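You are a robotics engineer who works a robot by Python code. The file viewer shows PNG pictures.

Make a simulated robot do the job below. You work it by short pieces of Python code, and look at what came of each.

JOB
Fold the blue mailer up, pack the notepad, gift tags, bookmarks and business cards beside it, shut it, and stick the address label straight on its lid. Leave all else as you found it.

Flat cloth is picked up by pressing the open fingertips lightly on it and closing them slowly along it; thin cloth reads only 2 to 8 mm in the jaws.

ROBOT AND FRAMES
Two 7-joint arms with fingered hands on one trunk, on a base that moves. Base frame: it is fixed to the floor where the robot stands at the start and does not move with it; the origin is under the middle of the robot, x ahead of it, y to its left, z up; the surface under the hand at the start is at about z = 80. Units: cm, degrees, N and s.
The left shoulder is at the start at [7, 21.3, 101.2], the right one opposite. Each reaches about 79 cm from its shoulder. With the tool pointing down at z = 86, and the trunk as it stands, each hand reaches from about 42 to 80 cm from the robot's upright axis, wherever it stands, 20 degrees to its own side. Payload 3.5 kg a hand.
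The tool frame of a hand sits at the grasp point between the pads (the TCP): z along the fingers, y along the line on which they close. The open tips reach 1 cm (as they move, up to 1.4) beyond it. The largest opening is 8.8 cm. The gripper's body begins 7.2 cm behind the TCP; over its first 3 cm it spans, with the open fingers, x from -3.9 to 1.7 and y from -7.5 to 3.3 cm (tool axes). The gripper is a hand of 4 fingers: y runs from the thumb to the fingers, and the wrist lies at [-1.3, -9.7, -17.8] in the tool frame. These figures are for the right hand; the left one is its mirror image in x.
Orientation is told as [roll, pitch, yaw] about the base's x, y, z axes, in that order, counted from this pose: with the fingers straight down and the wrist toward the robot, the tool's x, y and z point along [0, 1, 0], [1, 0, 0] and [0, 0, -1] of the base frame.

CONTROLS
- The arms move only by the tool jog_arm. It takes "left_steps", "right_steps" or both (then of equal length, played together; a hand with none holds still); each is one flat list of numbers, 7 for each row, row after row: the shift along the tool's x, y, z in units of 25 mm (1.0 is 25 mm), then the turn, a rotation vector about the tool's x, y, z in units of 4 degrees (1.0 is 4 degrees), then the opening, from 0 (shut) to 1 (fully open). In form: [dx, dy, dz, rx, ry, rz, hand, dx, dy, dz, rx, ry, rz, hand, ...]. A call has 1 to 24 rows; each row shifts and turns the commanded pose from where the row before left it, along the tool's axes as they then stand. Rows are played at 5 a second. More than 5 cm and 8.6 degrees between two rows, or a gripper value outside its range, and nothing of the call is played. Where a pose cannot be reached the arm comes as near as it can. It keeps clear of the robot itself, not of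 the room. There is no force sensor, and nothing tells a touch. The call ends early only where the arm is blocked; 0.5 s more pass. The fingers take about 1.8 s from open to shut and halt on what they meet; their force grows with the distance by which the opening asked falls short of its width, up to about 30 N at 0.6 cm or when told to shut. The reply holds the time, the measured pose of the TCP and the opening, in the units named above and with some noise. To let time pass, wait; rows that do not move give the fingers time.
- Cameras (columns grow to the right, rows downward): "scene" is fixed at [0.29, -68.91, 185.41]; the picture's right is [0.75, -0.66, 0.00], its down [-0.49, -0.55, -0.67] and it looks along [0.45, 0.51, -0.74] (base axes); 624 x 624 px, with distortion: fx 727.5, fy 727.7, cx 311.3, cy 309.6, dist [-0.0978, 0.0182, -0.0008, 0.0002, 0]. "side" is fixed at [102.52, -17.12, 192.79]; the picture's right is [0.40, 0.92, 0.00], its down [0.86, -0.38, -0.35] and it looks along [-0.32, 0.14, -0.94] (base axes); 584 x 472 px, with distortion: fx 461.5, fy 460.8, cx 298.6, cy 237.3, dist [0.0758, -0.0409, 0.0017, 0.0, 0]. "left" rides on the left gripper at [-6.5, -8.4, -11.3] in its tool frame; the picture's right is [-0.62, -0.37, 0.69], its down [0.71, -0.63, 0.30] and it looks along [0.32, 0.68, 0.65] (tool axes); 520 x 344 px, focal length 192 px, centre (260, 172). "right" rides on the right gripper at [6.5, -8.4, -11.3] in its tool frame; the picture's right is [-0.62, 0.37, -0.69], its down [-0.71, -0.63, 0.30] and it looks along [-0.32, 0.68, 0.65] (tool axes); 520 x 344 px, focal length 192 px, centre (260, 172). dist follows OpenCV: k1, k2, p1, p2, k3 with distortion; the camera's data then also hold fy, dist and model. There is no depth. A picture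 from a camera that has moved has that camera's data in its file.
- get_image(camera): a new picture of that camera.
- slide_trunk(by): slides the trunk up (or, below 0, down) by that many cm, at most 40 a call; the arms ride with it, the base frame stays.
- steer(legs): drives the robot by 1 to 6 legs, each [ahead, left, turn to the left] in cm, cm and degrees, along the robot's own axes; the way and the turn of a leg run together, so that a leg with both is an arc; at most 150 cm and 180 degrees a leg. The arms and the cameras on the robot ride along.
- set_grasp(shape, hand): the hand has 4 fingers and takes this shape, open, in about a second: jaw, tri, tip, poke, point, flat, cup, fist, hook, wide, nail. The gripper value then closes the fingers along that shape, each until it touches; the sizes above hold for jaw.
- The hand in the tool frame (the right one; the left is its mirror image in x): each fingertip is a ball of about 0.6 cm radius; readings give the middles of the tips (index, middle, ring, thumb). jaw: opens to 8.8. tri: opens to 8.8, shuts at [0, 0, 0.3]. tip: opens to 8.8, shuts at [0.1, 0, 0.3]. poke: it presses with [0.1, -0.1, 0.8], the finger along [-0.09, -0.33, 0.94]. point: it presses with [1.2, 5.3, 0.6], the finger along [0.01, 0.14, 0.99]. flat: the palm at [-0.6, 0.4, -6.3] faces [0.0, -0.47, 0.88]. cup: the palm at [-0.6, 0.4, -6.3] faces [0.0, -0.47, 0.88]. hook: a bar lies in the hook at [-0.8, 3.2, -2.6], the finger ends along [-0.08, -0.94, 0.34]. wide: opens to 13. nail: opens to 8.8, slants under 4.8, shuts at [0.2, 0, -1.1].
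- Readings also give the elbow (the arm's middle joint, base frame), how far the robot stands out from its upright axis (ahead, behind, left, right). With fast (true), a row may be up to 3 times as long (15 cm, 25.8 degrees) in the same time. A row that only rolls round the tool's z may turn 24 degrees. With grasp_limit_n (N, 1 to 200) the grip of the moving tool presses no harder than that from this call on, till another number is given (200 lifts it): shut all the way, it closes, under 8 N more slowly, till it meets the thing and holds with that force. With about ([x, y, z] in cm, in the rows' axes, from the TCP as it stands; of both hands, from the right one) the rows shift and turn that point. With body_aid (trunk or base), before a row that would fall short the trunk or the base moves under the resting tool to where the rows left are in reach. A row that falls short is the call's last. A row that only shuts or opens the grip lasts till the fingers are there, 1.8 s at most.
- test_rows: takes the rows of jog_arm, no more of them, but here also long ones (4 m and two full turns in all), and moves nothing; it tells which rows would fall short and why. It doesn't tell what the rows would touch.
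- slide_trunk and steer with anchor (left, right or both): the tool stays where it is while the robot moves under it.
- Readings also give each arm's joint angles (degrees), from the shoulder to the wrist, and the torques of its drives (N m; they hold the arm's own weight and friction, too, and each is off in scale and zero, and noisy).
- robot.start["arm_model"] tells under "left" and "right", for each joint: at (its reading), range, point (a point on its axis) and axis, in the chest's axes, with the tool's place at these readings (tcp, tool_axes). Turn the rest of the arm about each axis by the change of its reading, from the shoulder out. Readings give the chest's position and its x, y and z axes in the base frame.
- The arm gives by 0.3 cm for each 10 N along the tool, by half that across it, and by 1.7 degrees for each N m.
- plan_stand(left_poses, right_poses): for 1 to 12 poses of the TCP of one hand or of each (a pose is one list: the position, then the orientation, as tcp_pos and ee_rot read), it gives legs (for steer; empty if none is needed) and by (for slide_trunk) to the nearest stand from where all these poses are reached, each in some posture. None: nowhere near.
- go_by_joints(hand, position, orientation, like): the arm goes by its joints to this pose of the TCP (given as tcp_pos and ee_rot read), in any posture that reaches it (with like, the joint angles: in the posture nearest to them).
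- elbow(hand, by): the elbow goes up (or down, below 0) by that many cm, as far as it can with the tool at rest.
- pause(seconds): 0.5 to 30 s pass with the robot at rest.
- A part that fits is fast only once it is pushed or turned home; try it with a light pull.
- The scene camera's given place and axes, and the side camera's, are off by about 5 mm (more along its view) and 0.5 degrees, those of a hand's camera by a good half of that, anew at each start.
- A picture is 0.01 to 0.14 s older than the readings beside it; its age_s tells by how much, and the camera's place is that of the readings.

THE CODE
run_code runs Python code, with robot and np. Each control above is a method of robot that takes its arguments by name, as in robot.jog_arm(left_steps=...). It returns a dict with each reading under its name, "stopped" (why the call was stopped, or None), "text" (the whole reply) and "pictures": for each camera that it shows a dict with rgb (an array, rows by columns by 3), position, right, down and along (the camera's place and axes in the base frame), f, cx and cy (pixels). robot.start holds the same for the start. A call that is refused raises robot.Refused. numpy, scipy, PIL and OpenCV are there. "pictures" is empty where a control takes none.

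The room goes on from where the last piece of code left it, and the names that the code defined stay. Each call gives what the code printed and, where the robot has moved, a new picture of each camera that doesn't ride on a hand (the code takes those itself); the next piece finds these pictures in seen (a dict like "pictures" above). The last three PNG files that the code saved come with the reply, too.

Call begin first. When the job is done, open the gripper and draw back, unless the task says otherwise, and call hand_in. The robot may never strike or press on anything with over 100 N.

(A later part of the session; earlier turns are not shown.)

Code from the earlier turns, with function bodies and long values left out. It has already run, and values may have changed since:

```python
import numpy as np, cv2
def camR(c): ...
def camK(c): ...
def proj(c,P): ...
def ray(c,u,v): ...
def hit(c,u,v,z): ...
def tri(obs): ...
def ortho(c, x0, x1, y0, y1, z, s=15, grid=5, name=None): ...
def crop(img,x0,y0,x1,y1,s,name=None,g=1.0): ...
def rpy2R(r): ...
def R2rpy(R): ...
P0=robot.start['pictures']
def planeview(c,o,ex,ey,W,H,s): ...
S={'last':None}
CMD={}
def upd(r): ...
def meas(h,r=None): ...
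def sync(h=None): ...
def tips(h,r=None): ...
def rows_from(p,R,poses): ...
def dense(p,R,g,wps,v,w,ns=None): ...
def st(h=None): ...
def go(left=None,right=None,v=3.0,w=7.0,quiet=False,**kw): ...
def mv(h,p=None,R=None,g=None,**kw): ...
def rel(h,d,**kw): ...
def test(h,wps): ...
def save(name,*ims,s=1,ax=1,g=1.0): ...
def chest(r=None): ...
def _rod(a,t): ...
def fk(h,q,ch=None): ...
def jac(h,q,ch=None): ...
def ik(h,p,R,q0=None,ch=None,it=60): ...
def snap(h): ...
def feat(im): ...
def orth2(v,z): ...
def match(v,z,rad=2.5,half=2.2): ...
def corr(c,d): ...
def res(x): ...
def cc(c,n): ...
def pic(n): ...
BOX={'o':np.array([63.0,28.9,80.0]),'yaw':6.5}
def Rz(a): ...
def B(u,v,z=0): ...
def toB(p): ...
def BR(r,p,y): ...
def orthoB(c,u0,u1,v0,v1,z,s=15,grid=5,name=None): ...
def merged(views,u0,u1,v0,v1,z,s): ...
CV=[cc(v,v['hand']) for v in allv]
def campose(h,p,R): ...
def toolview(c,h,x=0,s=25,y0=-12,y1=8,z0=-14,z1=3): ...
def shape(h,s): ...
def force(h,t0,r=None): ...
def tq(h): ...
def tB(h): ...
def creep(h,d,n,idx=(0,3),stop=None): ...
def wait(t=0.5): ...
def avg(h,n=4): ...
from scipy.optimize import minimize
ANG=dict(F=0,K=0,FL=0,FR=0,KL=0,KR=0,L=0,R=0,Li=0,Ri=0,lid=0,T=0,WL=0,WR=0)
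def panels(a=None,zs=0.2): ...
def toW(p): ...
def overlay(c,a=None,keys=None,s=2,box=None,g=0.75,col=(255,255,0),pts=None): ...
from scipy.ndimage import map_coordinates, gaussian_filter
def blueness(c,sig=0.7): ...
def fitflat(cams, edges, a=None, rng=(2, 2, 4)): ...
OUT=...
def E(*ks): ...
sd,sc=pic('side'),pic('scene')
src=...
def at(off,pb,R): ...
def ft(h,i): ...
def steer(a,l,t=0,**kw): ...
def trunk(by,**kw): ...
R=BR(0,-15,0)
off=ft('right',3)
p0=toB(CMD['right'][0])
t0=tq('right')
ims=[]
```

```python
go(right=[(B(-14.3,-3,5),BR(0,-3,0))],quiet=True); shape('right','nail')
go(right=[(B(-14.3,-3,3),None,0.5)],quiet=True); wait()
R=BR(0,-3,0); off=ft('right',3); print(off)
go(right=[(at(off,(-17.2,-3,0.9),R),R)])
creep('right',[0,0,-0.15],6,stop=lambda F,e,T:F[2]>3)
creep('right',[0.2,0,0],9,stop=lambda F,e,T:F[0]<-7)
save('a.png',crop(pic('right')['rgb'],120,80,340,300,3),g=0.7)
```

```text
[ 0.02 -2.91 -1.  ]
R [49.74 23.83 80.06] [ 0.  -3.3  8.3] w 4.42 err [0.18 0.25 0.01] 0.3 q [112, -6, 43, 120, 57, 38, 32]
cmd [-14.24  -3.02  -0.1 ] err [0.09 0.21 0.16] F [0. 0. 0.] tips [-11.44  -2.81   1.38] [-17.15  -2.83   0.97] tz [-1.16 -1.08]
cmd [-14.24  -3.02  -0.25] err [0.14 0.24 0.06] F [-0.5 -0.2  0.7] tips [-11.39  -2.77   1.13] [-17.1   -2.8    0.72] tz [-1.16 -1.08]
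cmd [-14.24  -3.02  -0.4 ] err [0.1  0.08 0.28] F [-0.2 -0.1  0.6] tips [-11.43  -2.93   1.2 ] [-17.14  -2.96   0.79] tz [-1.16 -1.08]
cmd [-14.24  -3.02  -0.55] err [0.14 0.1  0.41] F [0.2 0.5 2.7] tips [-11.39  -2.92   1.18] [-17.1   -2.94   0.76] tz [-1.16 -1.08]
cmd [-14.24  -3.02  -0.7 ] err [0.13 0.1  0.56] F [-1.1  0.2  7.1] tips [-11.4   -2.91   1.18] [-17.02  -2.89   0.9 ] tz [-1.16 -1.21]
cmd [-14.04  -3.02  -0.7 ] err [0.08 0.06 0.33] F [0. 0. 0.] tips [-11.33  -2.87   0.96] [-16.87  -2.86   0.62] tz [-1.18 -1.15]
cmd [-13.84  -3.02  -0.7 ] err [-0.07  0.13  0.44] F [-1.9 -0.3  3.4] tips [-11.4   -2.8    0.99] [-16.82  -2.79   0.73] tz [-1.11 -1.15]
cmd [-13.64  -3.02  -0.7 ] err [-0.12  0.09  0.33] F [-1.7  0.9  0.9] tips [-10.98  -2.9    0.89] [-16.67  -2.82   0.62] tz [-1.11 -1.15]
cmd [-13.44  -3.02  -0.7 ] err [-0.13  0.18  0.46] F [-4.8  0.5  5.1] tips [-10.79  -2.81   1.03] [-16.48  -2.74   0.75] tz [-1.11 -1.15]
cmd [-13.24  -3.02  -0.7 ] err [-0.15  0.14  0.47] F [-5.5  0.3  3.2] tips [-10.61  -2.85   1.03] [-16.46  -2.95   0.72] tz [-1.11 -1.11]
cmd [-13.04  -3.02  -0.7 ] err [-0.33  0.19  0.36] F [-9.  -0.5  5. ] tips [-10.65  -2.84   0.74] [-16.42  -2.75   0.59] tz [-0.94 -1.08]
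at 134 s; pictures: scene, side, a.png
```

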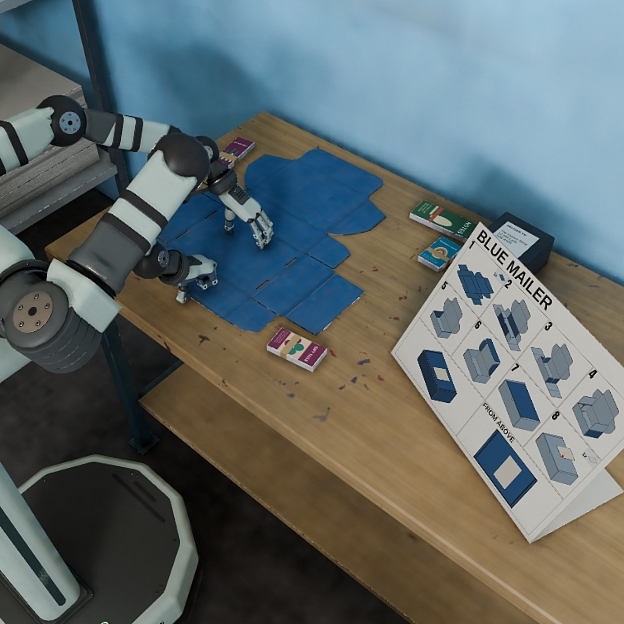

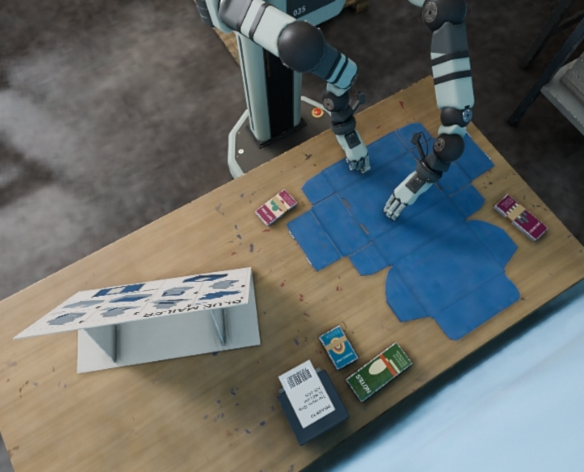

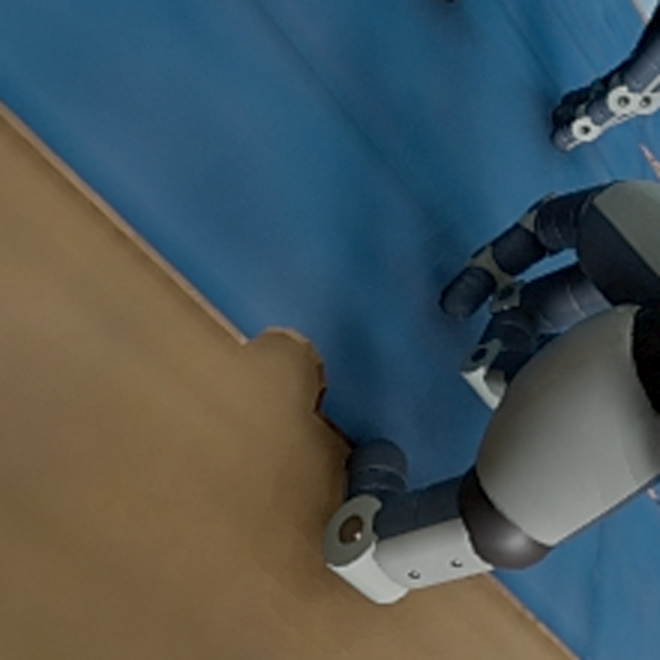

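```python
p0=toB(CMD['right'][0])+[0.1,0,0.35]; t0=tq('right'); ims=[]
for th in (0,3,6,10,15,22,30):
    t=np.radians(th); d=np.array([7.6*(1-np.cos(t)),0,7.3*np.sin(t)])
    mv('right',B(*(p0+d)),quiet=True); print(th,toB(meas('right')[0])-toB(CMD['right'][0]),force('right',t0).round(1),tB('right')[3],ft('right',3))
    if th in (6,15,30): ims.append(crop(pic('right')['rgb'],80,60,340,320,1.8))
save('a.png',*ims,g=0.75)
```

```text
0 [-0.19  0.12  0.24] [ 3.1  0.5 -8.2] [-16.13  -2.88   0.9 ] [ 0.01 -2.94 -1.16]
3 [0.13 0.13 0.1 ] [ 11.    1.3 -12.6] [-15.78  -2.74   1.05] [ 0.13 -2.93 -1.07]
6 [0.06 0.14 0.18] [ 10.1   1.3 -11.6] [-15.68  -2.76   1.57] [ 0.11 -2.79 -1.11]
10 [0.1  0.06 0.23] [ 7.9  0.4 -7.2] [-15.58  -2.84   2.11] [ 0.11 -2.79 -1.11]
15 [0.12 0.06 0.22] [ 9.6  0.5 -9.5] [-15.4   -2.85   2.72] [ 0.11 -2.79 -1.11]
22 [0.05 0.11 0.18] [ 8.8  0.6 -8.6] [-15.18  -2.79   3.53] [ 0.11 -2.79 -1.11]
30 [-0.06  0.01  0.15] [ 8.8  0.5 -8.9] [-14.82  -2.89   4.41] [ 0.11 -2.79 -1.11]
at 139 s; pictures: scene, side, a.png
```

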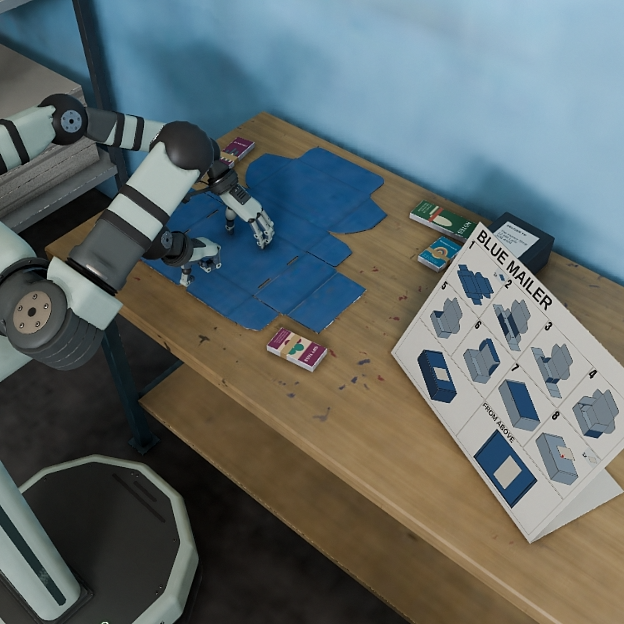

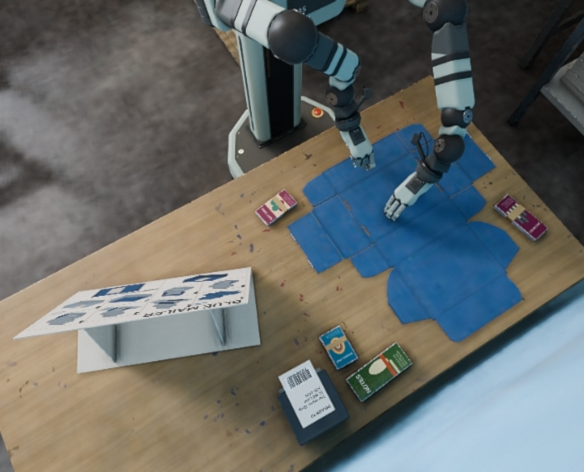

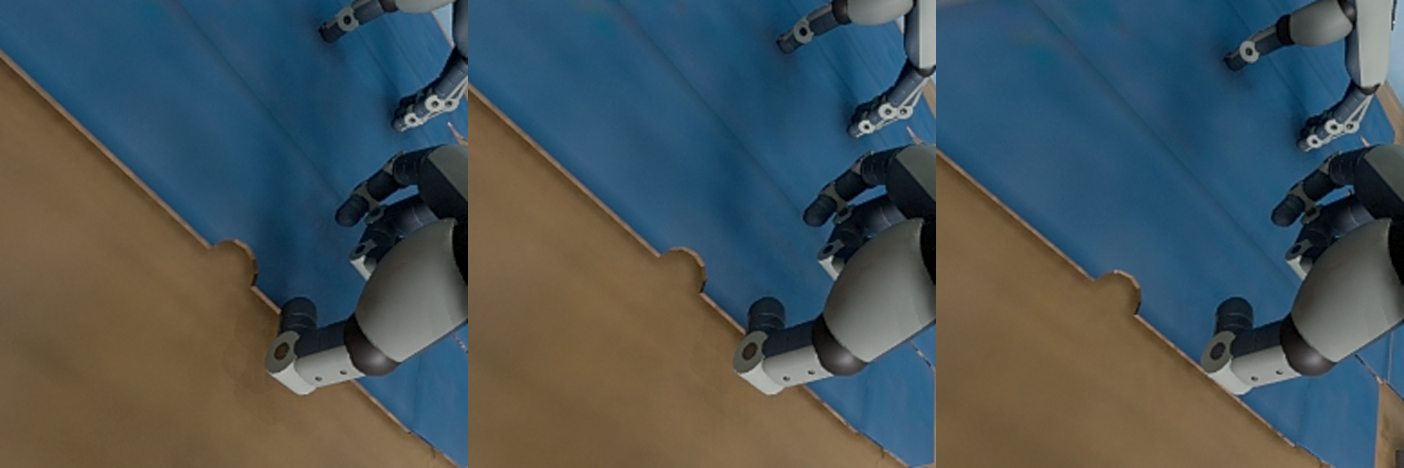

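```python
go(left=[(CMD['left'][0]+[0,0,8],None)],right=[(B(-12,-14,12),BR(0,0,10))],quiet=True)
shape('right','jaw')
sd,sc=pic('side'),pic('scene'); fitflat([sd,sc],E(*OUT))
s0=CV[0]; c0=CV[1]
im=ortho(s0,28,112,-24,70,80.0,12,5,name='a.png')
ims=[]
for (x,y) in ((54,-1),(83,56),(94,-2),(102,4)):
    row=[ortho(v,x-9,x+9,y-9,y+9,82,16,2) for v in (s0,c0)]
    ims.append(np.vstack(row))
save('b.png',*ims)
```

```text
box moved [0.6  0.09 0.21] score 0.49 {'o': array([63.82, 28.71, 80.  ]), 'yaw': np.float64(8.493085874354774)}
at 142 s; pictures: scene, side, a.png, b.png
```

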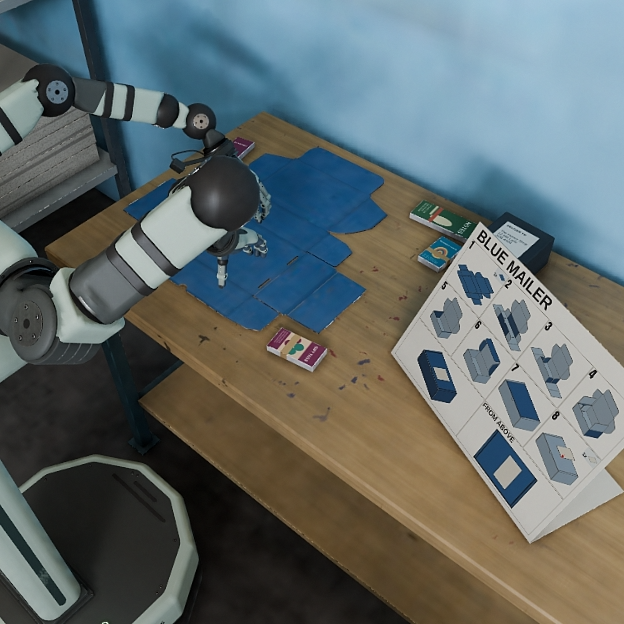

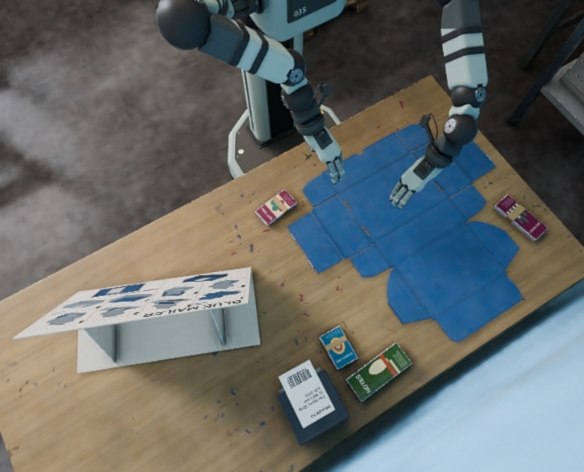

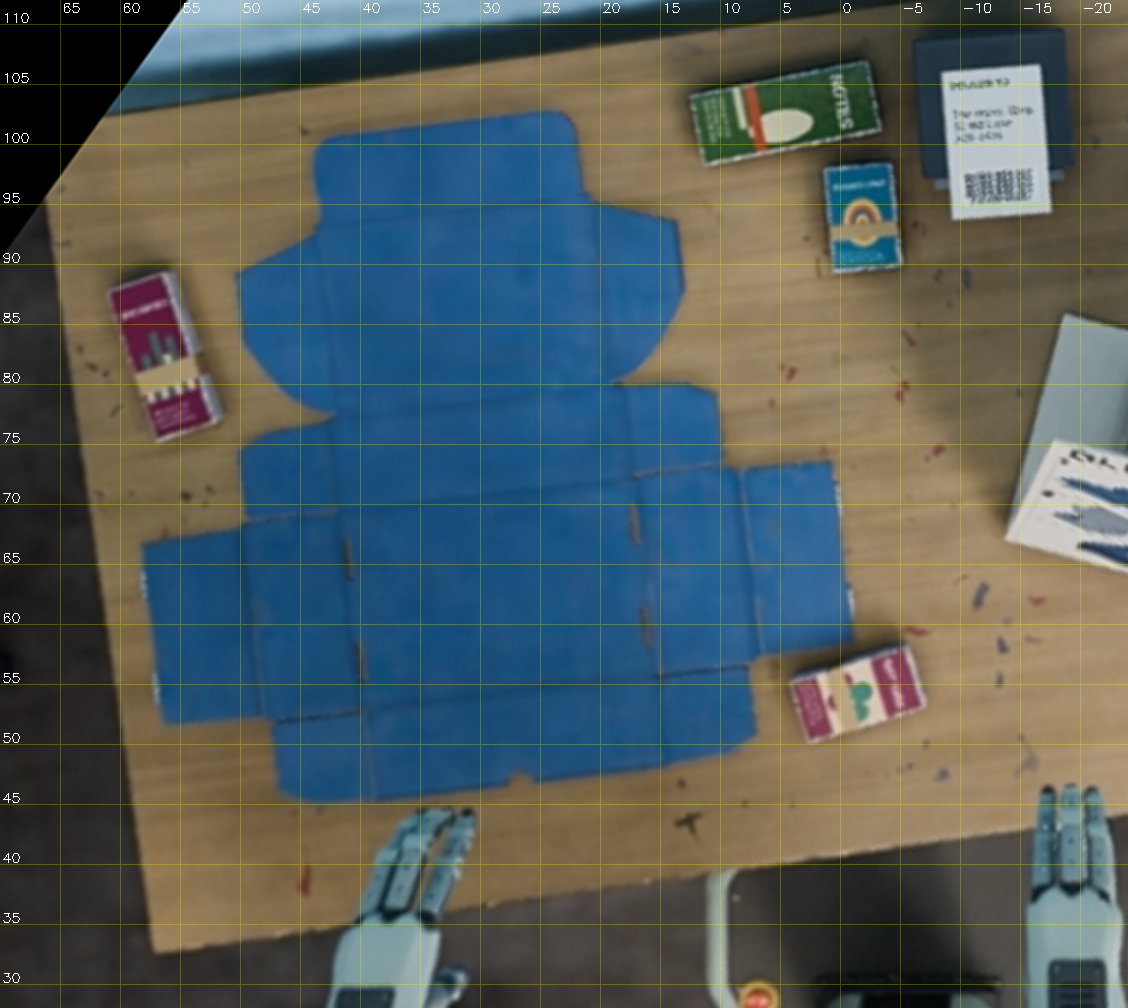

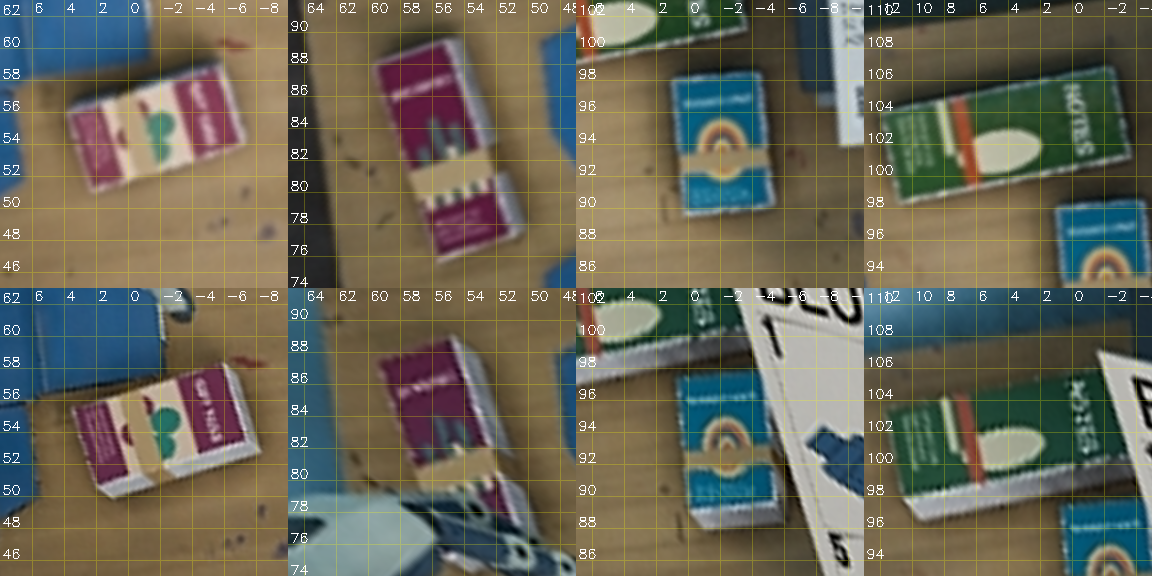

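```python
TAB={'o':np.array([32.7,57.0,80.0]),'yaw':8.2}
def T(a,b,z=0): return TAB['o']+Rz(TAB['yaw'])@np.array([a,b,z],float)
def toT(p): return (np.asarray(p,float)-TAB['o'])@Rz(TAB['yaw'])
go(right=[([54.4,-0.9,88],[0,0,16.5],0.85),([54.4,-0.9,84],None)]); wait()
c=pic('right'); save('a.png',ortho(c,46,63,-10,8,81.5,25,2),c['rgb'],g=0.8); print(tips('right'))
```

```text
R [54.38 -0.83 84.29] [ 0.3  0.2 16.5] w 7.71 err [-0.02  0.07  0.29] 0.4 q [135, 63, 18, 126, 25, 24, -55]
[[58.09  0.8  83.73]
 [58.8  -0.44 83.95]
 [59.13 -1.86 84.21]
 [50.17 -2.06 84.02]]
at 147 s; pictures: scene, side, a.png
```

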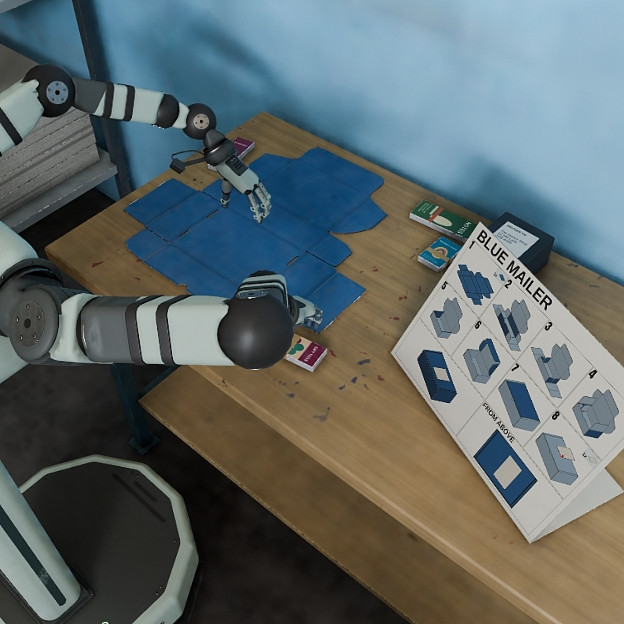

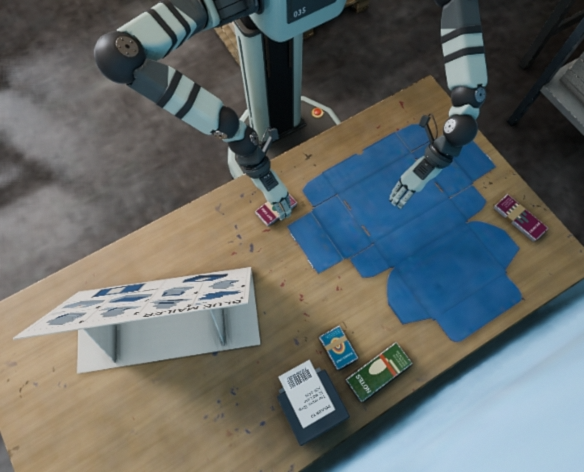

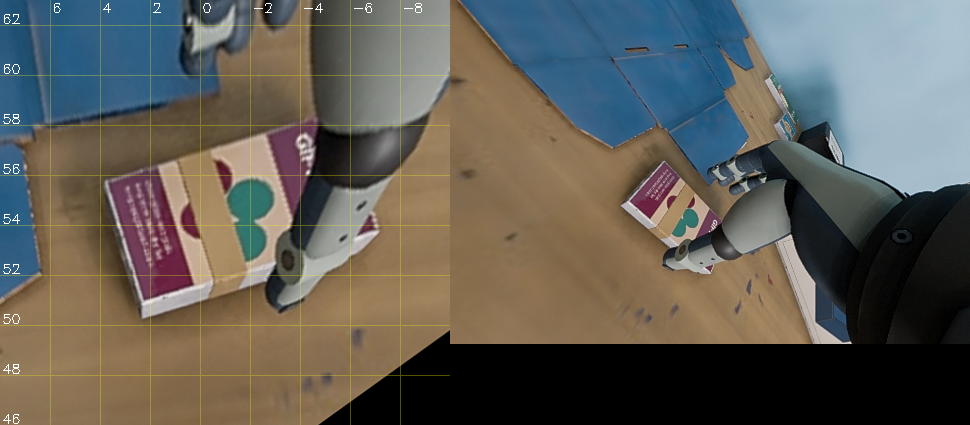

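```python
go(right=[([54.5,-0.9,81.1],None)],v=1.5)
mv('right',g=0.0,grasp_limit_n=12); wait(); st('right')
go(right=[([54.5,-0.9,85],None),([51.5,-19,85],[0,0,0])],v=2.5)
a=pic('right')
go(right=[([51.5,-19,81.15],None)],v=1.2)
mv('right',g=0.85,grasp_limit_n=200); wait()
go(right=[([51.5,-19,88],None),([52,-2,92],[0,0,20])])
save('a.png',a)
```

```text
R [54.53 -0.97 81.19] [ 0.2  0.1 16.5] w 7.71 err [ 0.03 -0.07  0.09] 0.2 q [126, 62, 20, 123, 19, 27, -59]
R [54.57 -0.95 81.19] [ 0.3  0.1 16.5] w 5.32 err [ 0.07 -0.05  0.09] 0.3 q [126, 62, 20, 123, 19, 27, -59]
R [54.57 -0.95 81.19] [ 0.3  0.1 16.5] w 5.23 err [ 0.07 -0.05  0.09] 0.3 q [126, 62, 20, 123, 19, 27, -59]
R [ 51.65 -18.66  85.19] [0.3 0.4 0. ] w 5.23 err [0.15 0.34 0.19] 0.5 q [147, 113, 43, 115, 67, 23, -82]
R [ 51.56 -18.72  81.17] [0.  0.1 0.1] w 5.23 err [0.06 0.28 0.02] 0.1 q [146, 115, 36, 112, 58, 25, -89]
R [ 51.55 -18.71  81.21] [-0.1  0.1  0.1] w 7.54 err [0.05 0.29 0.06] 0.2 q [146, 115, 36, 112, 58, 25, -89]
R [52.08 -1.76 92.14] [ 0.2  0.3 19.6] w 7.41 err [0.08 0.24 0.14] 0.5 q [142, 80, 42, 133, 57, 15, -54]
at 159 s; pictures: scene, side, a.png
```

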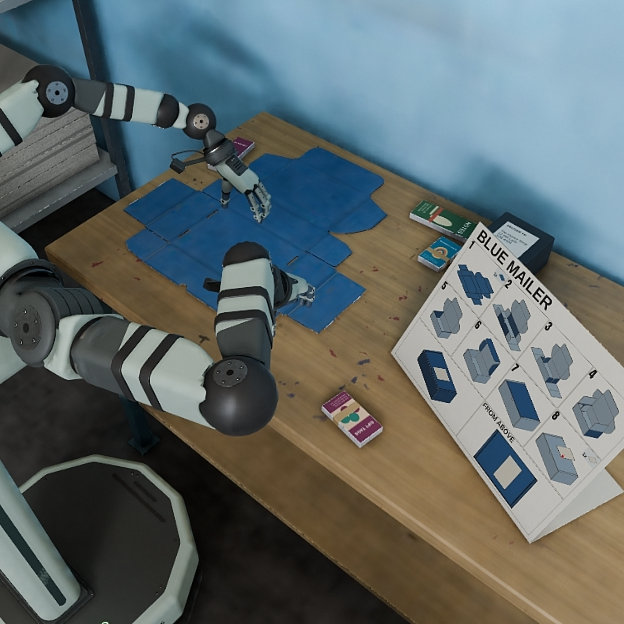

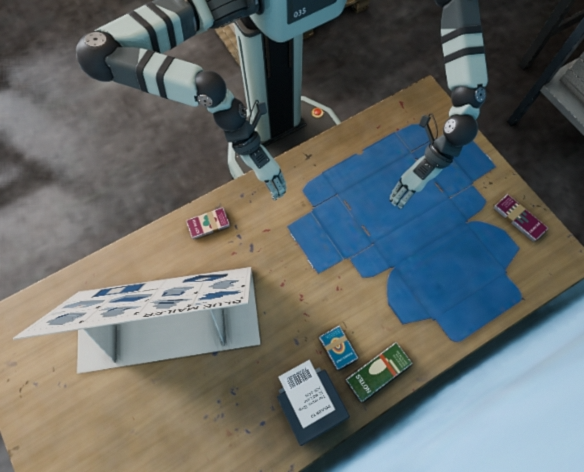

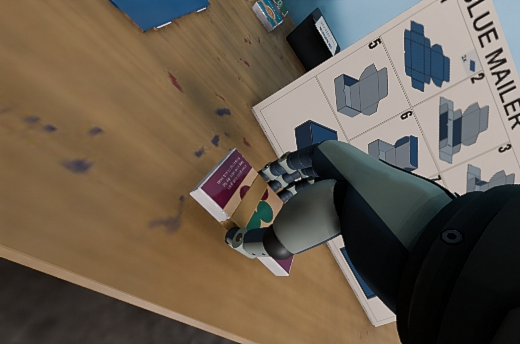

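```python
print(hit(s0,302,41,0),hit(s0,332,12,10),hit(s0,263,42,10))
go(left=[(B(2,8,6),BR(0,0,-40),0.6)],right=[(B(0,-8,8),BR(0,0,35),0.6)])
go(left=[(B(2,8,1.8),None)],right=[(B(2,-8,1.8),None)],v=2); tl,tr=tq('left'),tq('right')
go(left=[(B(2,8,0.9),None)],right=[(B(2,-8,0.8),None)],v=0.5)
print(force('left',tl),force('right',tr)); print(tB('left'),tB('right'))
```

```text
[-62.28  58.88  -0.  ] [-64.52  76.32  10.  ] [-60.66  36.91  10.  ]
L [64.6  36.76 86.07] [ -0.1   0.  -31.6] w 5.35 err [-0.02 -0.16  0.07] 0.1 q [119, 6, 19, 86, -4, -5, -39]
R [65.27 20.82 88.16] [ 0.2  0.3 43.6] w 5.17 err [0.27 0.02 0.16] 0.4 q [112, 27, 50, 92, 28, 1, -57]
L [64.66 36.78 81.63] [ -0.1   0.  -31.6] w 5.35 err [ 0.04 -0.14 -0.17] 0.1 q [113, 5, 18, 83, -5, -2, -40]
R [67.15 21.1  82.07] [ 0.2  0.3 43.6] w 5.17 err [0.17 0.01 0.27] 0.4 q [102, 23, 49, 82, 22, 1, -62]
L [64.67 36.79 81.23] [ -0.1  -0.3 -31.7] w 5.35 err [ 0.05 -0.13  0.33] 0.4 q [112, 5, 18, 82, -5, -2, -40]
R [67.2  21.18 81.34] [ 0.1 -0.1 43.5] w 5.16 err [0.22 0.09 0.54] 0.1 q [101, 23, 49, 82, 21, 1, -62]
[-1.81  0.57  8.34] [-0.83 -1.08  5.32]
[[ 4.17  5.43  0.89]
 [ 4.96  6.51  0.95]
 [ 6.01  7.53  1.26]
 [-0.52 10.02  0.88]] [[ 4.49 -5.65  1.02]
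 [ 5.45 -6.91  1.01]
 [ 6.25 -7.96  1.27]
 [-0.46 -9.82  1.12]]
at 165 s; pictures: scene, side
```

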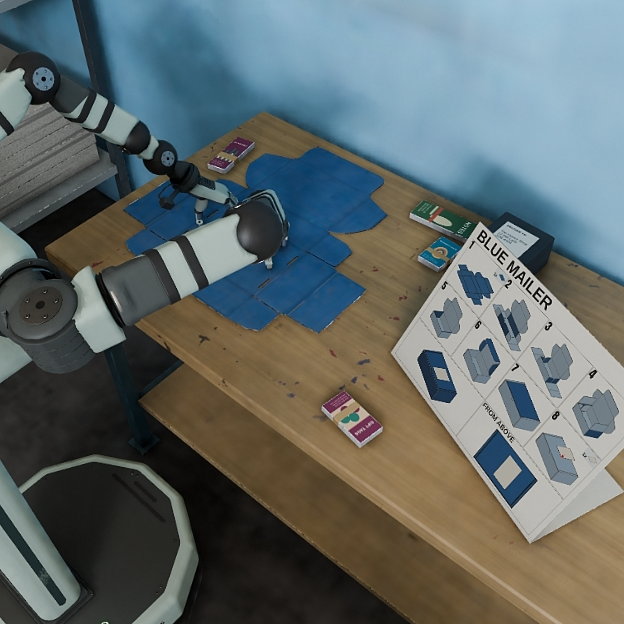

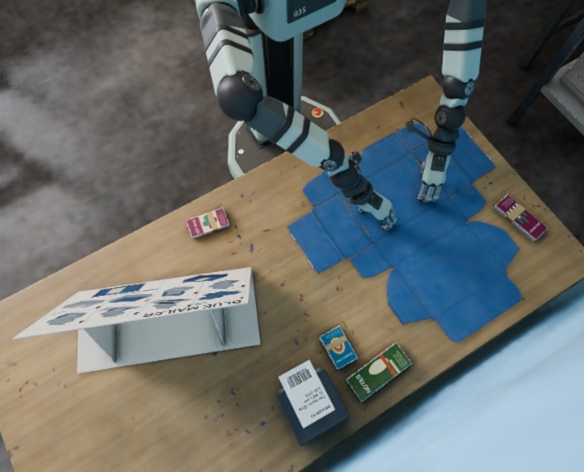

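```python
d=Rz(8.2)@np.array([-8,0,0.])
go(left=[(CMD['left'][0]+d,None)],right=[(CMD['right'][0]+d,None)],v=0.8)
BOX['o']=BOX['o']+d
sd,sc=pic('side'),pic('scene'); fitflat([sd,sc],E(*OUT)); print(toT(BOX['o']))
```

```text
L [56.93 35.67 81.19] [  0.1  -0.5 -31.5] w 5.18 err [ 0.23 -0.1   0.29] 0.5 q [119, 6, 17, 104, -5, 13, -41]
R [59.36 20.14 81.14] [-0.2 -0.6 43.3] w 5.19 err [0.3  0.19 0.34] 0.7 q [105, 31, 48, 104, 22, 17, -60]
box moved [7.88 1.15 0.04] score 0.52 {'o': array([63.79, 28.71, 80.  ]), 'yaw': np.float64(8.529432310740512)}
[ 26.73 -32.43   0.  ]
at 167 s; pictures: scene, side
```

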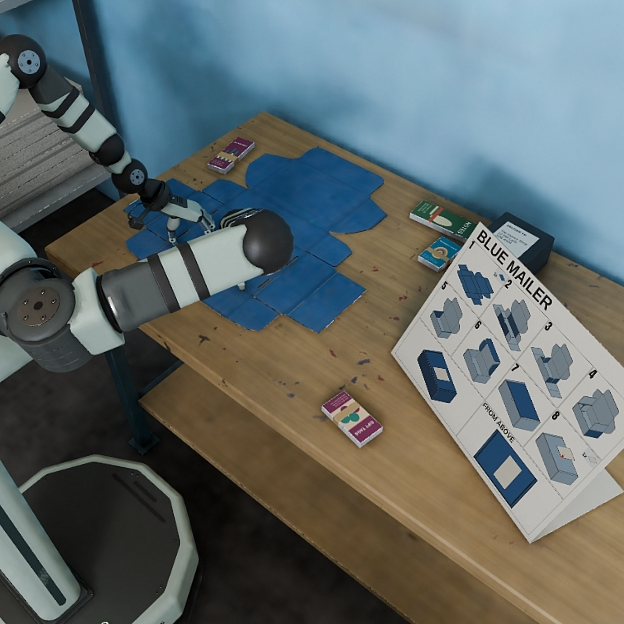

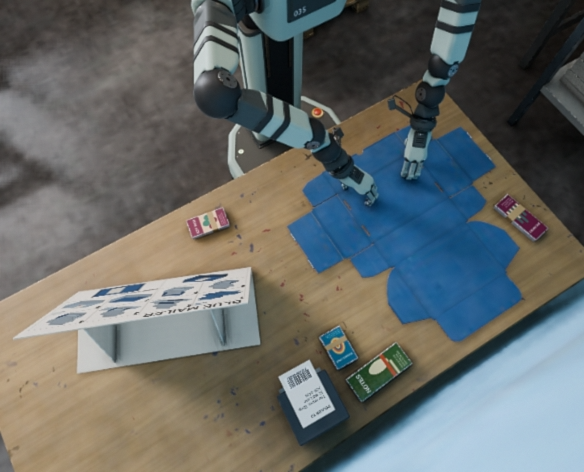

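```python
go(left=[(CMD['left'][0]+[0,0,4],None)],right=[(CMD['right'][0]+[0,0,4],None)],quiet=True)
shape('left','flat'); shape('right','flat'); print(S['last']['left_fingertips'],S['last']['right_fingertips'])
RL,RR=BR(0,-15,-15),BR(0,-15,15); oL,oR=ft('left',1),ft('right',1)
go(left=[(at(oL,(6,7,4),RL),RL),(at(oL,(6,7,1.6),RL),RL)],right=[(at(oR,(6,-7,4),RR),RR),(at(oR,(6,-7,1.6),RR),RR)]); tl,tr=tq('left'),tq('right')
go(left=[(at(oL,(6,7,0.2),RL),RL)],right=[(at(oR,(6,-7,0.1),RR),RR)],v=0.5)
print(force('left',tl),force('right',tr)); print(tB('left'),tB('right'))
d=Rz(8.2)@np.array([-4,0,0.])
go(left=[(CMD['left'][0]+d,None)],right=[(CMD['right'][0]+d,None)],v=0.5)
print(force('left',tl),force('right',tr))
BOX['o']=BOX['o']+d/2
sd,sc=pic('side'),pic('scene'); fitflat([sd,sc],E(*OUT)); print(toT(BOX['o']))
```

```text
[[-0.86, 8.13, -2.07], [0.85, 8.91, -1.68], [2.8, 8.15, -2.02], [-3.4, 4.77, -3.98]] [[0.84, 7.88, -1.78], [-0.87, 8.63, -1.38], [-2.77, 7.72, -1.53], [3.97, 4.4, -3.81]]
L [60.3  36.7  77.82] [  0.2 -14.8  -6.5] w 8.05 err [-0.17  0.1   0.15] 0.3 q [107, 4, 22, 102, 8, 44, -18]
R [63.09 20.4  78.29] [  0.1 -15.   23.4] w 0.0 err [-0.    0.11  0.26] 0.1 q [94, 29, 47, 102, 9, 43, -54]
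L [60.58 36.5  76.55] [  0.2 -15.6  -6.4] w 8.05 err [ 0.11 -0.1   0.28] 0.6 q [104, 3, 21, 99, 6, 45, -19]
R [63.19 20.41 76.75] [  0.1 -15.1  23.4] w 0.0 err [0.1  0.12 0.22] 0.2 q [92, 28, 46, 99, 6, 43, -55]
[-2.5   0.25  6.74] [-2.12 -1.32  3.72]
[[4.69 5.49 0.83]
 [6.17 6.88 0.83]
 [5.84 9.   0.84]
 [0.41 3.99 1.54]] [[ 4.99 -5.33  0.92]
 [ 6.34 -6.88  0.7 ]
 [ 6.03 -8.95  0.82]
 [ 0.78 -4.01  1.95]]
L [56.83 36.07 76.65] [  0.1 -15.9  -6.3] w 8.05 err [0.32 0.04 0.38] 0.9 q [105, 3, 22, 108, 9, 53, -17]
R [59.21 19.8  76.79] [  0.1 -15.1  23.4] w 0.0 err [0.07 0.08 0.26] 0.2 q [92, 30, 43, 108, 3, 50, -56]
[ 5.48 -1.23  4.5 ] [1.91 0.02 1.93]
box moved [1.08 0.11 0.87] score 0.51 {'o': array([62.88, 28.54, 80.  ]), 'yaw': np.float64(9.396868325535204)}
[ 25.82 -32.47   0.  ]
at 175 s; pictures: scene, side
```

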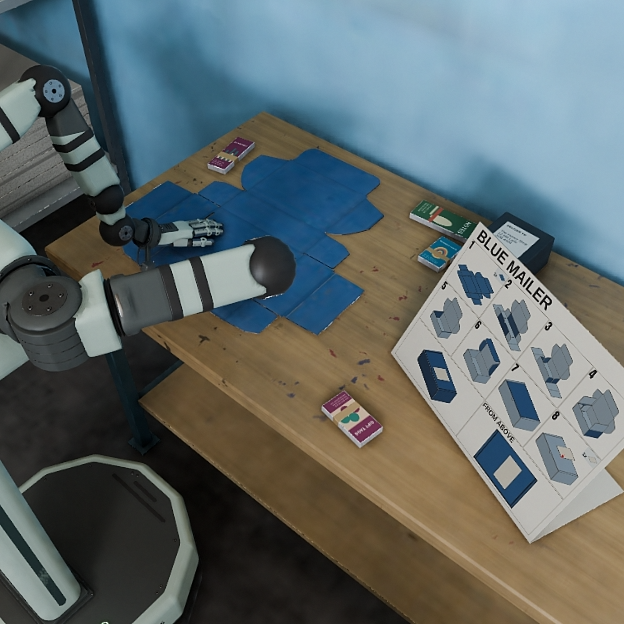

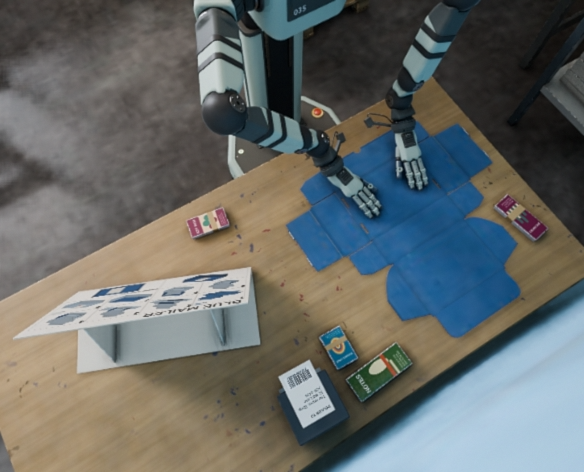

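```python
src=r'''
def steer(a,l,t=0,**kw):
    c0=np.array(S['last']['chest position']);h0=S['last']['robot x, y, heading'][2]
    r=upd(robot.steer(legs=[[a,l,t]],**kw)); print('steer',r['stopped'],r['robot x, y, heading'])
    c1=np.array(r['chest position']);Q=Rz(r['robot x, y, heading'][2]-h0)
    for h in CMD:
        if kw.get('anchor') in (h,'both'): continue
        p=Q@(CMD[h][0]-c0)+c1; p[2]=CMD[h][0][2]; CMD[h]=(p,Q@CMD[h][1])
    return r
'''
open('lib7.py','a').write(src); exec(src)
go(left=[(CMD['left'][0]+[0,0,7],None)],right=[(CMD['right'][0]+[0,0,7],None)],quiet=True)
shape('left','jaw'); shape('right','jaw')
R=BR(0,12,0)
go(left=[(B(5,24,7),R,0.6)],right=[(B(5,-24,7),R,0.6)]); wait()
oL,oR=ft('left',1),ft('right',1)
go(left=[(at(oL,(9.6,25,1.6),R),R)],right=[(at(oR,(9.6,-25,1.6),R),R)])
for h in ('left','right'): creep(h,[0,0,-0.2],7,idx=(0,1,3),stop=lambda F,e,T:F[2]>2 or T[:2,2].min()<0.65)
```

```text
L [63.96 53.01 87.11] [-0.1 12.1  9.4] w 4.81 err [ 0.06 -0.03  0.11] 0.1 q [121, 16, 18, 81, 21, -14, -17]
R [71.94  5.85 87.06] [ 0.1 12.4  9.2] w 5.61 err [0.2  0.17 0.06] 0.5 q [108, 29, 50, 68, 46, -10, -46]
L [65.32 53.34 82.55] [-0.1 12.1  9.4] w 5.3 err [-0.11 -0.01  0.02] 0.1 q [113, 14, 18, 73, 19, -14, -18]
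R [73.47  6.   82.62] [ 0.2 12.2  9.3] w 5.21 err [ 0.24  0.11 -0.01] 0.3 q [101, 25, 48, 60, 41, -11, -47]
cmd [ 6.56 24.06  2.33] err [-0.08  0.02  0.03] F [0. 0. 0.] tips [ 9.55 23.59  1.38] [ 9.52 25.02  1.42] [ 3.29 24.13  2.8 ] tz [0.32 0.28 0.24]
cmd [ 6.56 24.06  2.13] err [-0.11 -0.16 -0.03] F [ 1.7 -0.3 -2.2] tips [ 9.52 23.41  1.12] [ 9.48 24.84  1.16] [ 3.26 23.95  2.54] tz [0.32 0.28 0.24]
cmd [ 6.56 24.06  1.93] err [ 0.07 -0.01  0.1 ] F [-0.   0.  -0.3] tips [ 9.7  23.56  1.05] [ 9.67 24.99  1.09] [ 3.44 24.1   2.47] tz [0.32 0.28 0.24]
cmd [ 6.56 24.06  1.73] err [-0.09 -0.04 -0.07] F [0.4 0.2 0.3] tips [ 9.54 23.52  0.68] [ 9.5  24.95  0.72] [ 3.27 24.06  2.1 ] tz [0.32 0.28 0.24]
cmd [ 6.56 24.06  1.53] err [-0.11 -0.08  0.13] F [0.1 0.4 1.7] tips [ 9.52 23.49  0.68] [ 9.49 24.92  0.73] [ 3.26 24.03  2.09] tz [0.32 0.28 0.24]
cmd [ 6.56 24.06  1.33] err [-0.09 -0.1   0.31] F [0.5 0.4 3.1] tips [ 9.54 23.47  0.67] [ 9.51 24.9   0.71] [ 3.27 24.01  2.07] tz [0.32 0.28 0.24]
cmd [  6.51 -24.04   2.43] err [ 0.16 -0.01  0.08] F [0. 0. 0.] tips [  9.73 -23.58   1.58] [  9.75 -25.02   1.46] [  3.27 -24.04   3.06] tz [0.26 0.36 0.19]
cmd [  6.51 -24.04   2.23] err [0.2 0.  0.1] F [-0.7 -0.1  0.4] tips [  9.77 -23.56   1.4 ] [  9.79 -25.     1.29] [  3.3  -24.02   2.87] tz [0.26 0.36 0.19]
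cmd [  6.51 -24.04   2.03] err [0.06 0.   0.26] F [-0.9 -0.1  0.7] tips [  9.63 -23.56   1.36] [  9.66 -25.     1.25] [  3.17 -24.02   2.83] tz [0.26 0.36 0.19]
cmd [  6.51 -24.04   1.83] err [ 0.09 -0.11  0.11] F [-1.2 -0.6  1.7] tips [  9.66 -23.68   1.01] [  9.68 -25.12   0.9 ] [  3.19 -24.14   2.48] tz [0.26 0.36 0.19]
cmd [  6.51 -24.04   1.63] err [-0.02  0.03  0.1 ] F [-0.3 -0.2  0.2] tips [  9.55 -23.54   0.8 ] [  9.57 -24.98   0.69] [  3.08 -24.     2.27] tz [0.26 0.36 0.19]
cmd [  6.51 -24.04   1.43] err [ 0.14 -0.07  0.21] F [-1.3 -0.9  3.1] tips [  9.54 -23.68   0.72] [  9.74 -25.08   0.61] [  3.25 -24.09   2.18] tz [0.29 0.36 0.19]
at 190 s; pictures: scene, side
```

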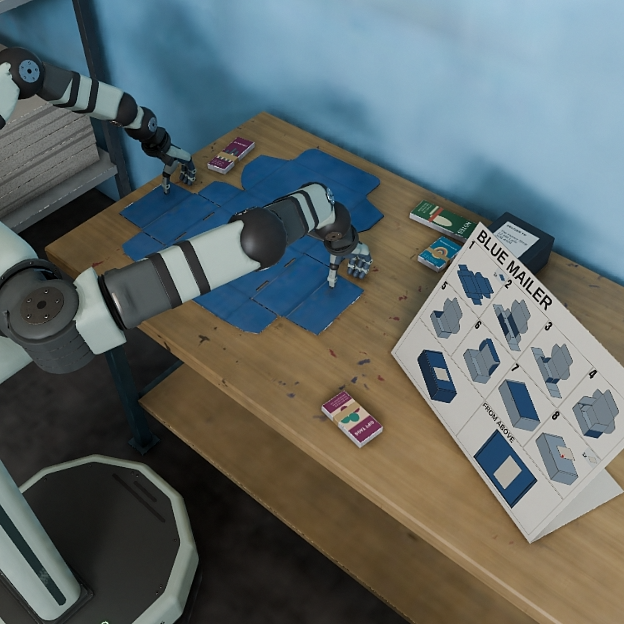

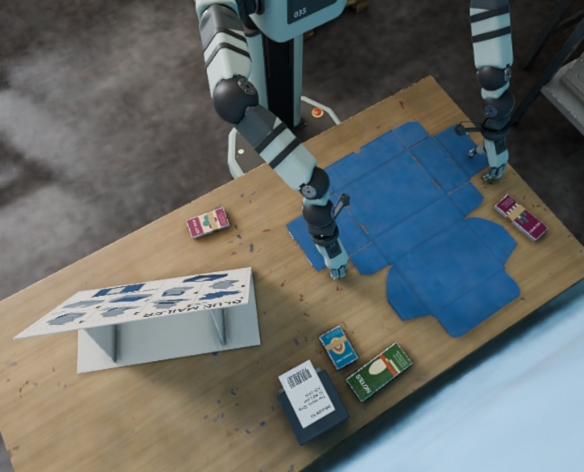

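```python
go(left=[(CMD['left'][0]+[0,0,0.08],None)],right=[(CMD['right'][0]+[0,0,0.05],None)],quiet=True)
d=Rz(8.2)@np.array([-1,0,0.])
go(left=[(CMD['left'][0]+d*8.6,None)],right=[(CMD['right'][0]+d*9.6,None)],v=0.6)
BOX['o']=BOX['o']+d*7.6; BOX['yaw']=8.3
sd,sc=pic('side'),pic('scene'); fitflat([sd,sc],E(*OUT)); print(toT(BOX['o'])); print(tB('left'),tB('right'))
save('a.png',pic('left'),pic('right'),g=0.8)
```

```text
L [56.8  52.07 81.62] [ 0.  11.7  9.3] w 5.35 err [-0.11 -0.05  0.21] 0.3 q [121, 20, 17, 99, 20, 4, -16]
R [63.77  4.58 81.88] [ 0.2 11.8  9.3] w 5.37 err [0.04 0.06 0.4 ] 0.3 q [108, 41, 49, 94, 44, 8, -40]
box moved [0.05 0.18 0.53] score 0.48 {'o': array([55.41, 27.64, 80.  ]), 'yaw': np.float64(8.829447985736536)}
[ 18.29 -32.3    0.  ]
[[ 8.2  23.4   0.67]
 [ 8.15 24.84  0.71]
 [ 8.34 26.23  0.98]
 [ 1.93 23.95  2.04]] [[  7.78 -23.54   0.77]
 [  7.82 -24.88   0.83]
 [  8.01 -26.36   1.22]
 [  1.47 -24.1    2.43]]
at 194 s; pictures: scene, side, a.png
```

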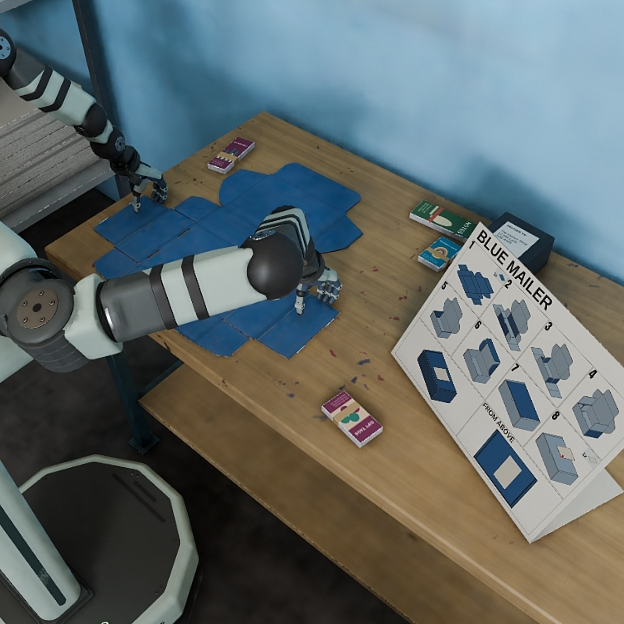

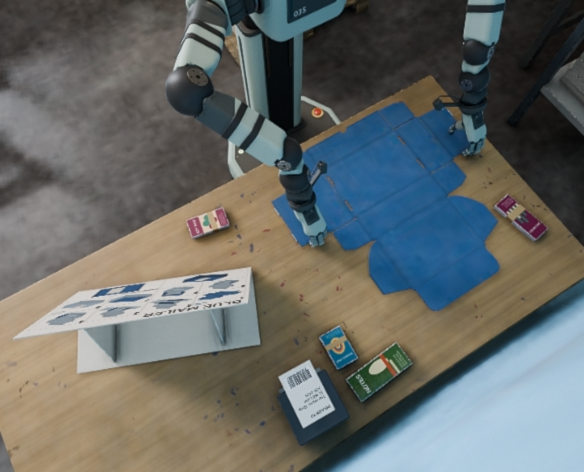

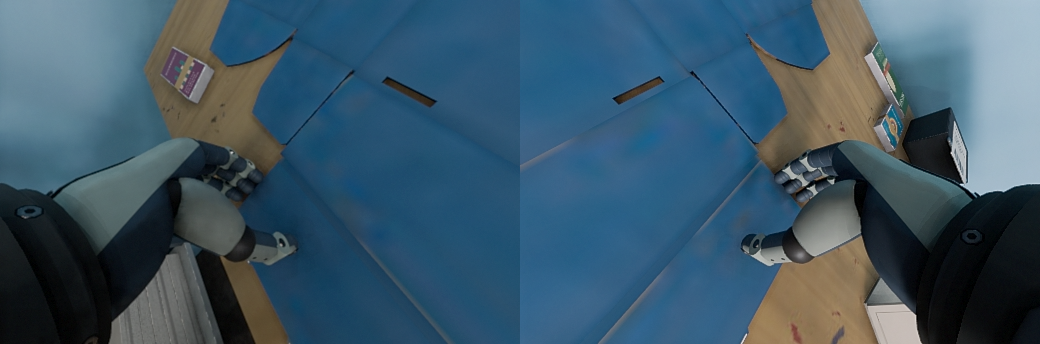

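```python
rel('right',[0,0,-0.1],quiet=True)
steer(-6,0); st(); steer(-6,0); st()
BOX['o']=BOX['o']+d*12
sd,sc=pic('side'),pic('scene'); fitflat([sd,sc],E(*OUT)); print(toT(BOX['o'])); print(tB('left'),tB('right'))
```

```text
steer None [0.89, 21.89, 7.5]
L [50.9  51.21 81.88] [-0.3 11.6  9.3] w 5.47 err [-0.12  0.08  0.47] 0.5 q [121, 20, 17, 99, 20, 3, -16]
R [57.88  3.83 81.73] [ 0.2 11.9  9.3] w 5.13 err [0.22 0.33 0.35] 0.2 q [107, 41, 49, 94, 44, 8, -40]
steer None [-5.42, 20.63, 7.6]
L [45.25 50.47 81.93] [-0.3 11.5  9.3] w 5.37 err [-0.1  -0.1   0.52] 0.6 q [121, 20, 18, 99, 20, 3, -16]
R [52.12  3.22 81.96] [ 0.1 11.9  9.3] w 5.13 err [0.05 0.27 0.58] 0.1 q [108, 41, 49, 94, 44, 8, -40]
box moved [ 0.8   0.3  -0.94] score 0.43 {'o': array([44.34, 26.22, 80.  ]), 'yaw': np.float64(7.891318197750859)}
[  7.13 -32.12   0.  ]
[[ 7.46 23.49  0.97]
 [ 7.25 24.85  1.02]
 [ 7.41 26.24  1.29]
 [ 1.04 23.86  2.33]] [[  7.39 -23.2    0.96]
 [  7.64 -24.64   0.9 ]
 [  7.88 -26.09   1.3 ]
 [  1.31 -23.94   2.51]]
at 198 s; pictures: scene, side
```

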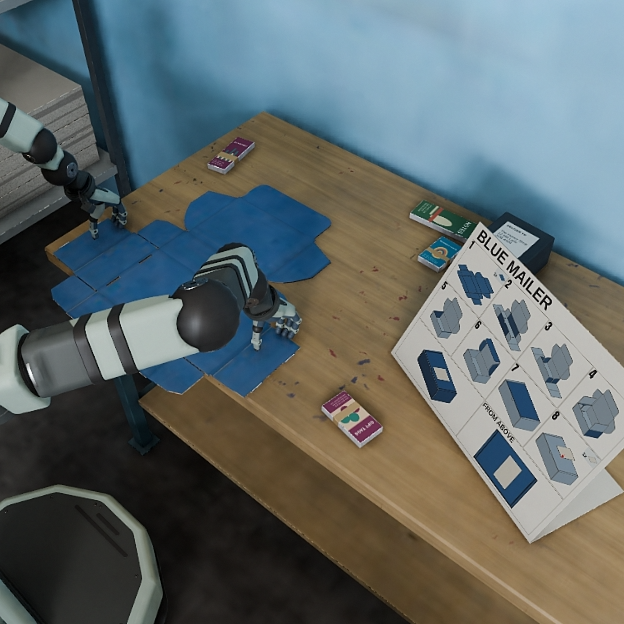

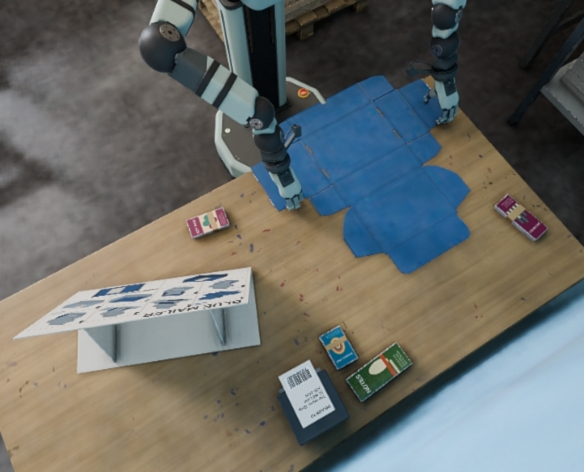

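```python
a,b=pic('left'),pic('right')
go(left=[(CMD['left'][0]+[0,0,1.5],None)],right=[(CMD['right'][0]+[0,0,1.5],None)],v=0.5)
c,d_=pic('left'),pic('right')
save('a.png',np.hstack([crop(a['rgb'],150,100,350,300,2.5),crop(b['rgb'],170,100,370,300,2.5)]),np.hstack([crop(c['rgb'],150,100,350,300,2.5),crop(d_['rgb'],170,100,370,300,2.5)]),ax=0,g=0.7)
```

```text
L [45.19 50.52 83.36] [-0.2 11.6  9.3] w 5.35 err [-0.16 -0.05  0.45] 0.4 q [124, 20, 18, 101, 21, 2, -15]
R [52.27  3.16 83.24] [ 0.2 11.9  9.3] w 5.21 err [0.2  0.21 0.36] 0.2 q [110, 41, 49, 95, 45, 7, -40]
at 199 s; pictures: scene, side, a.png
```

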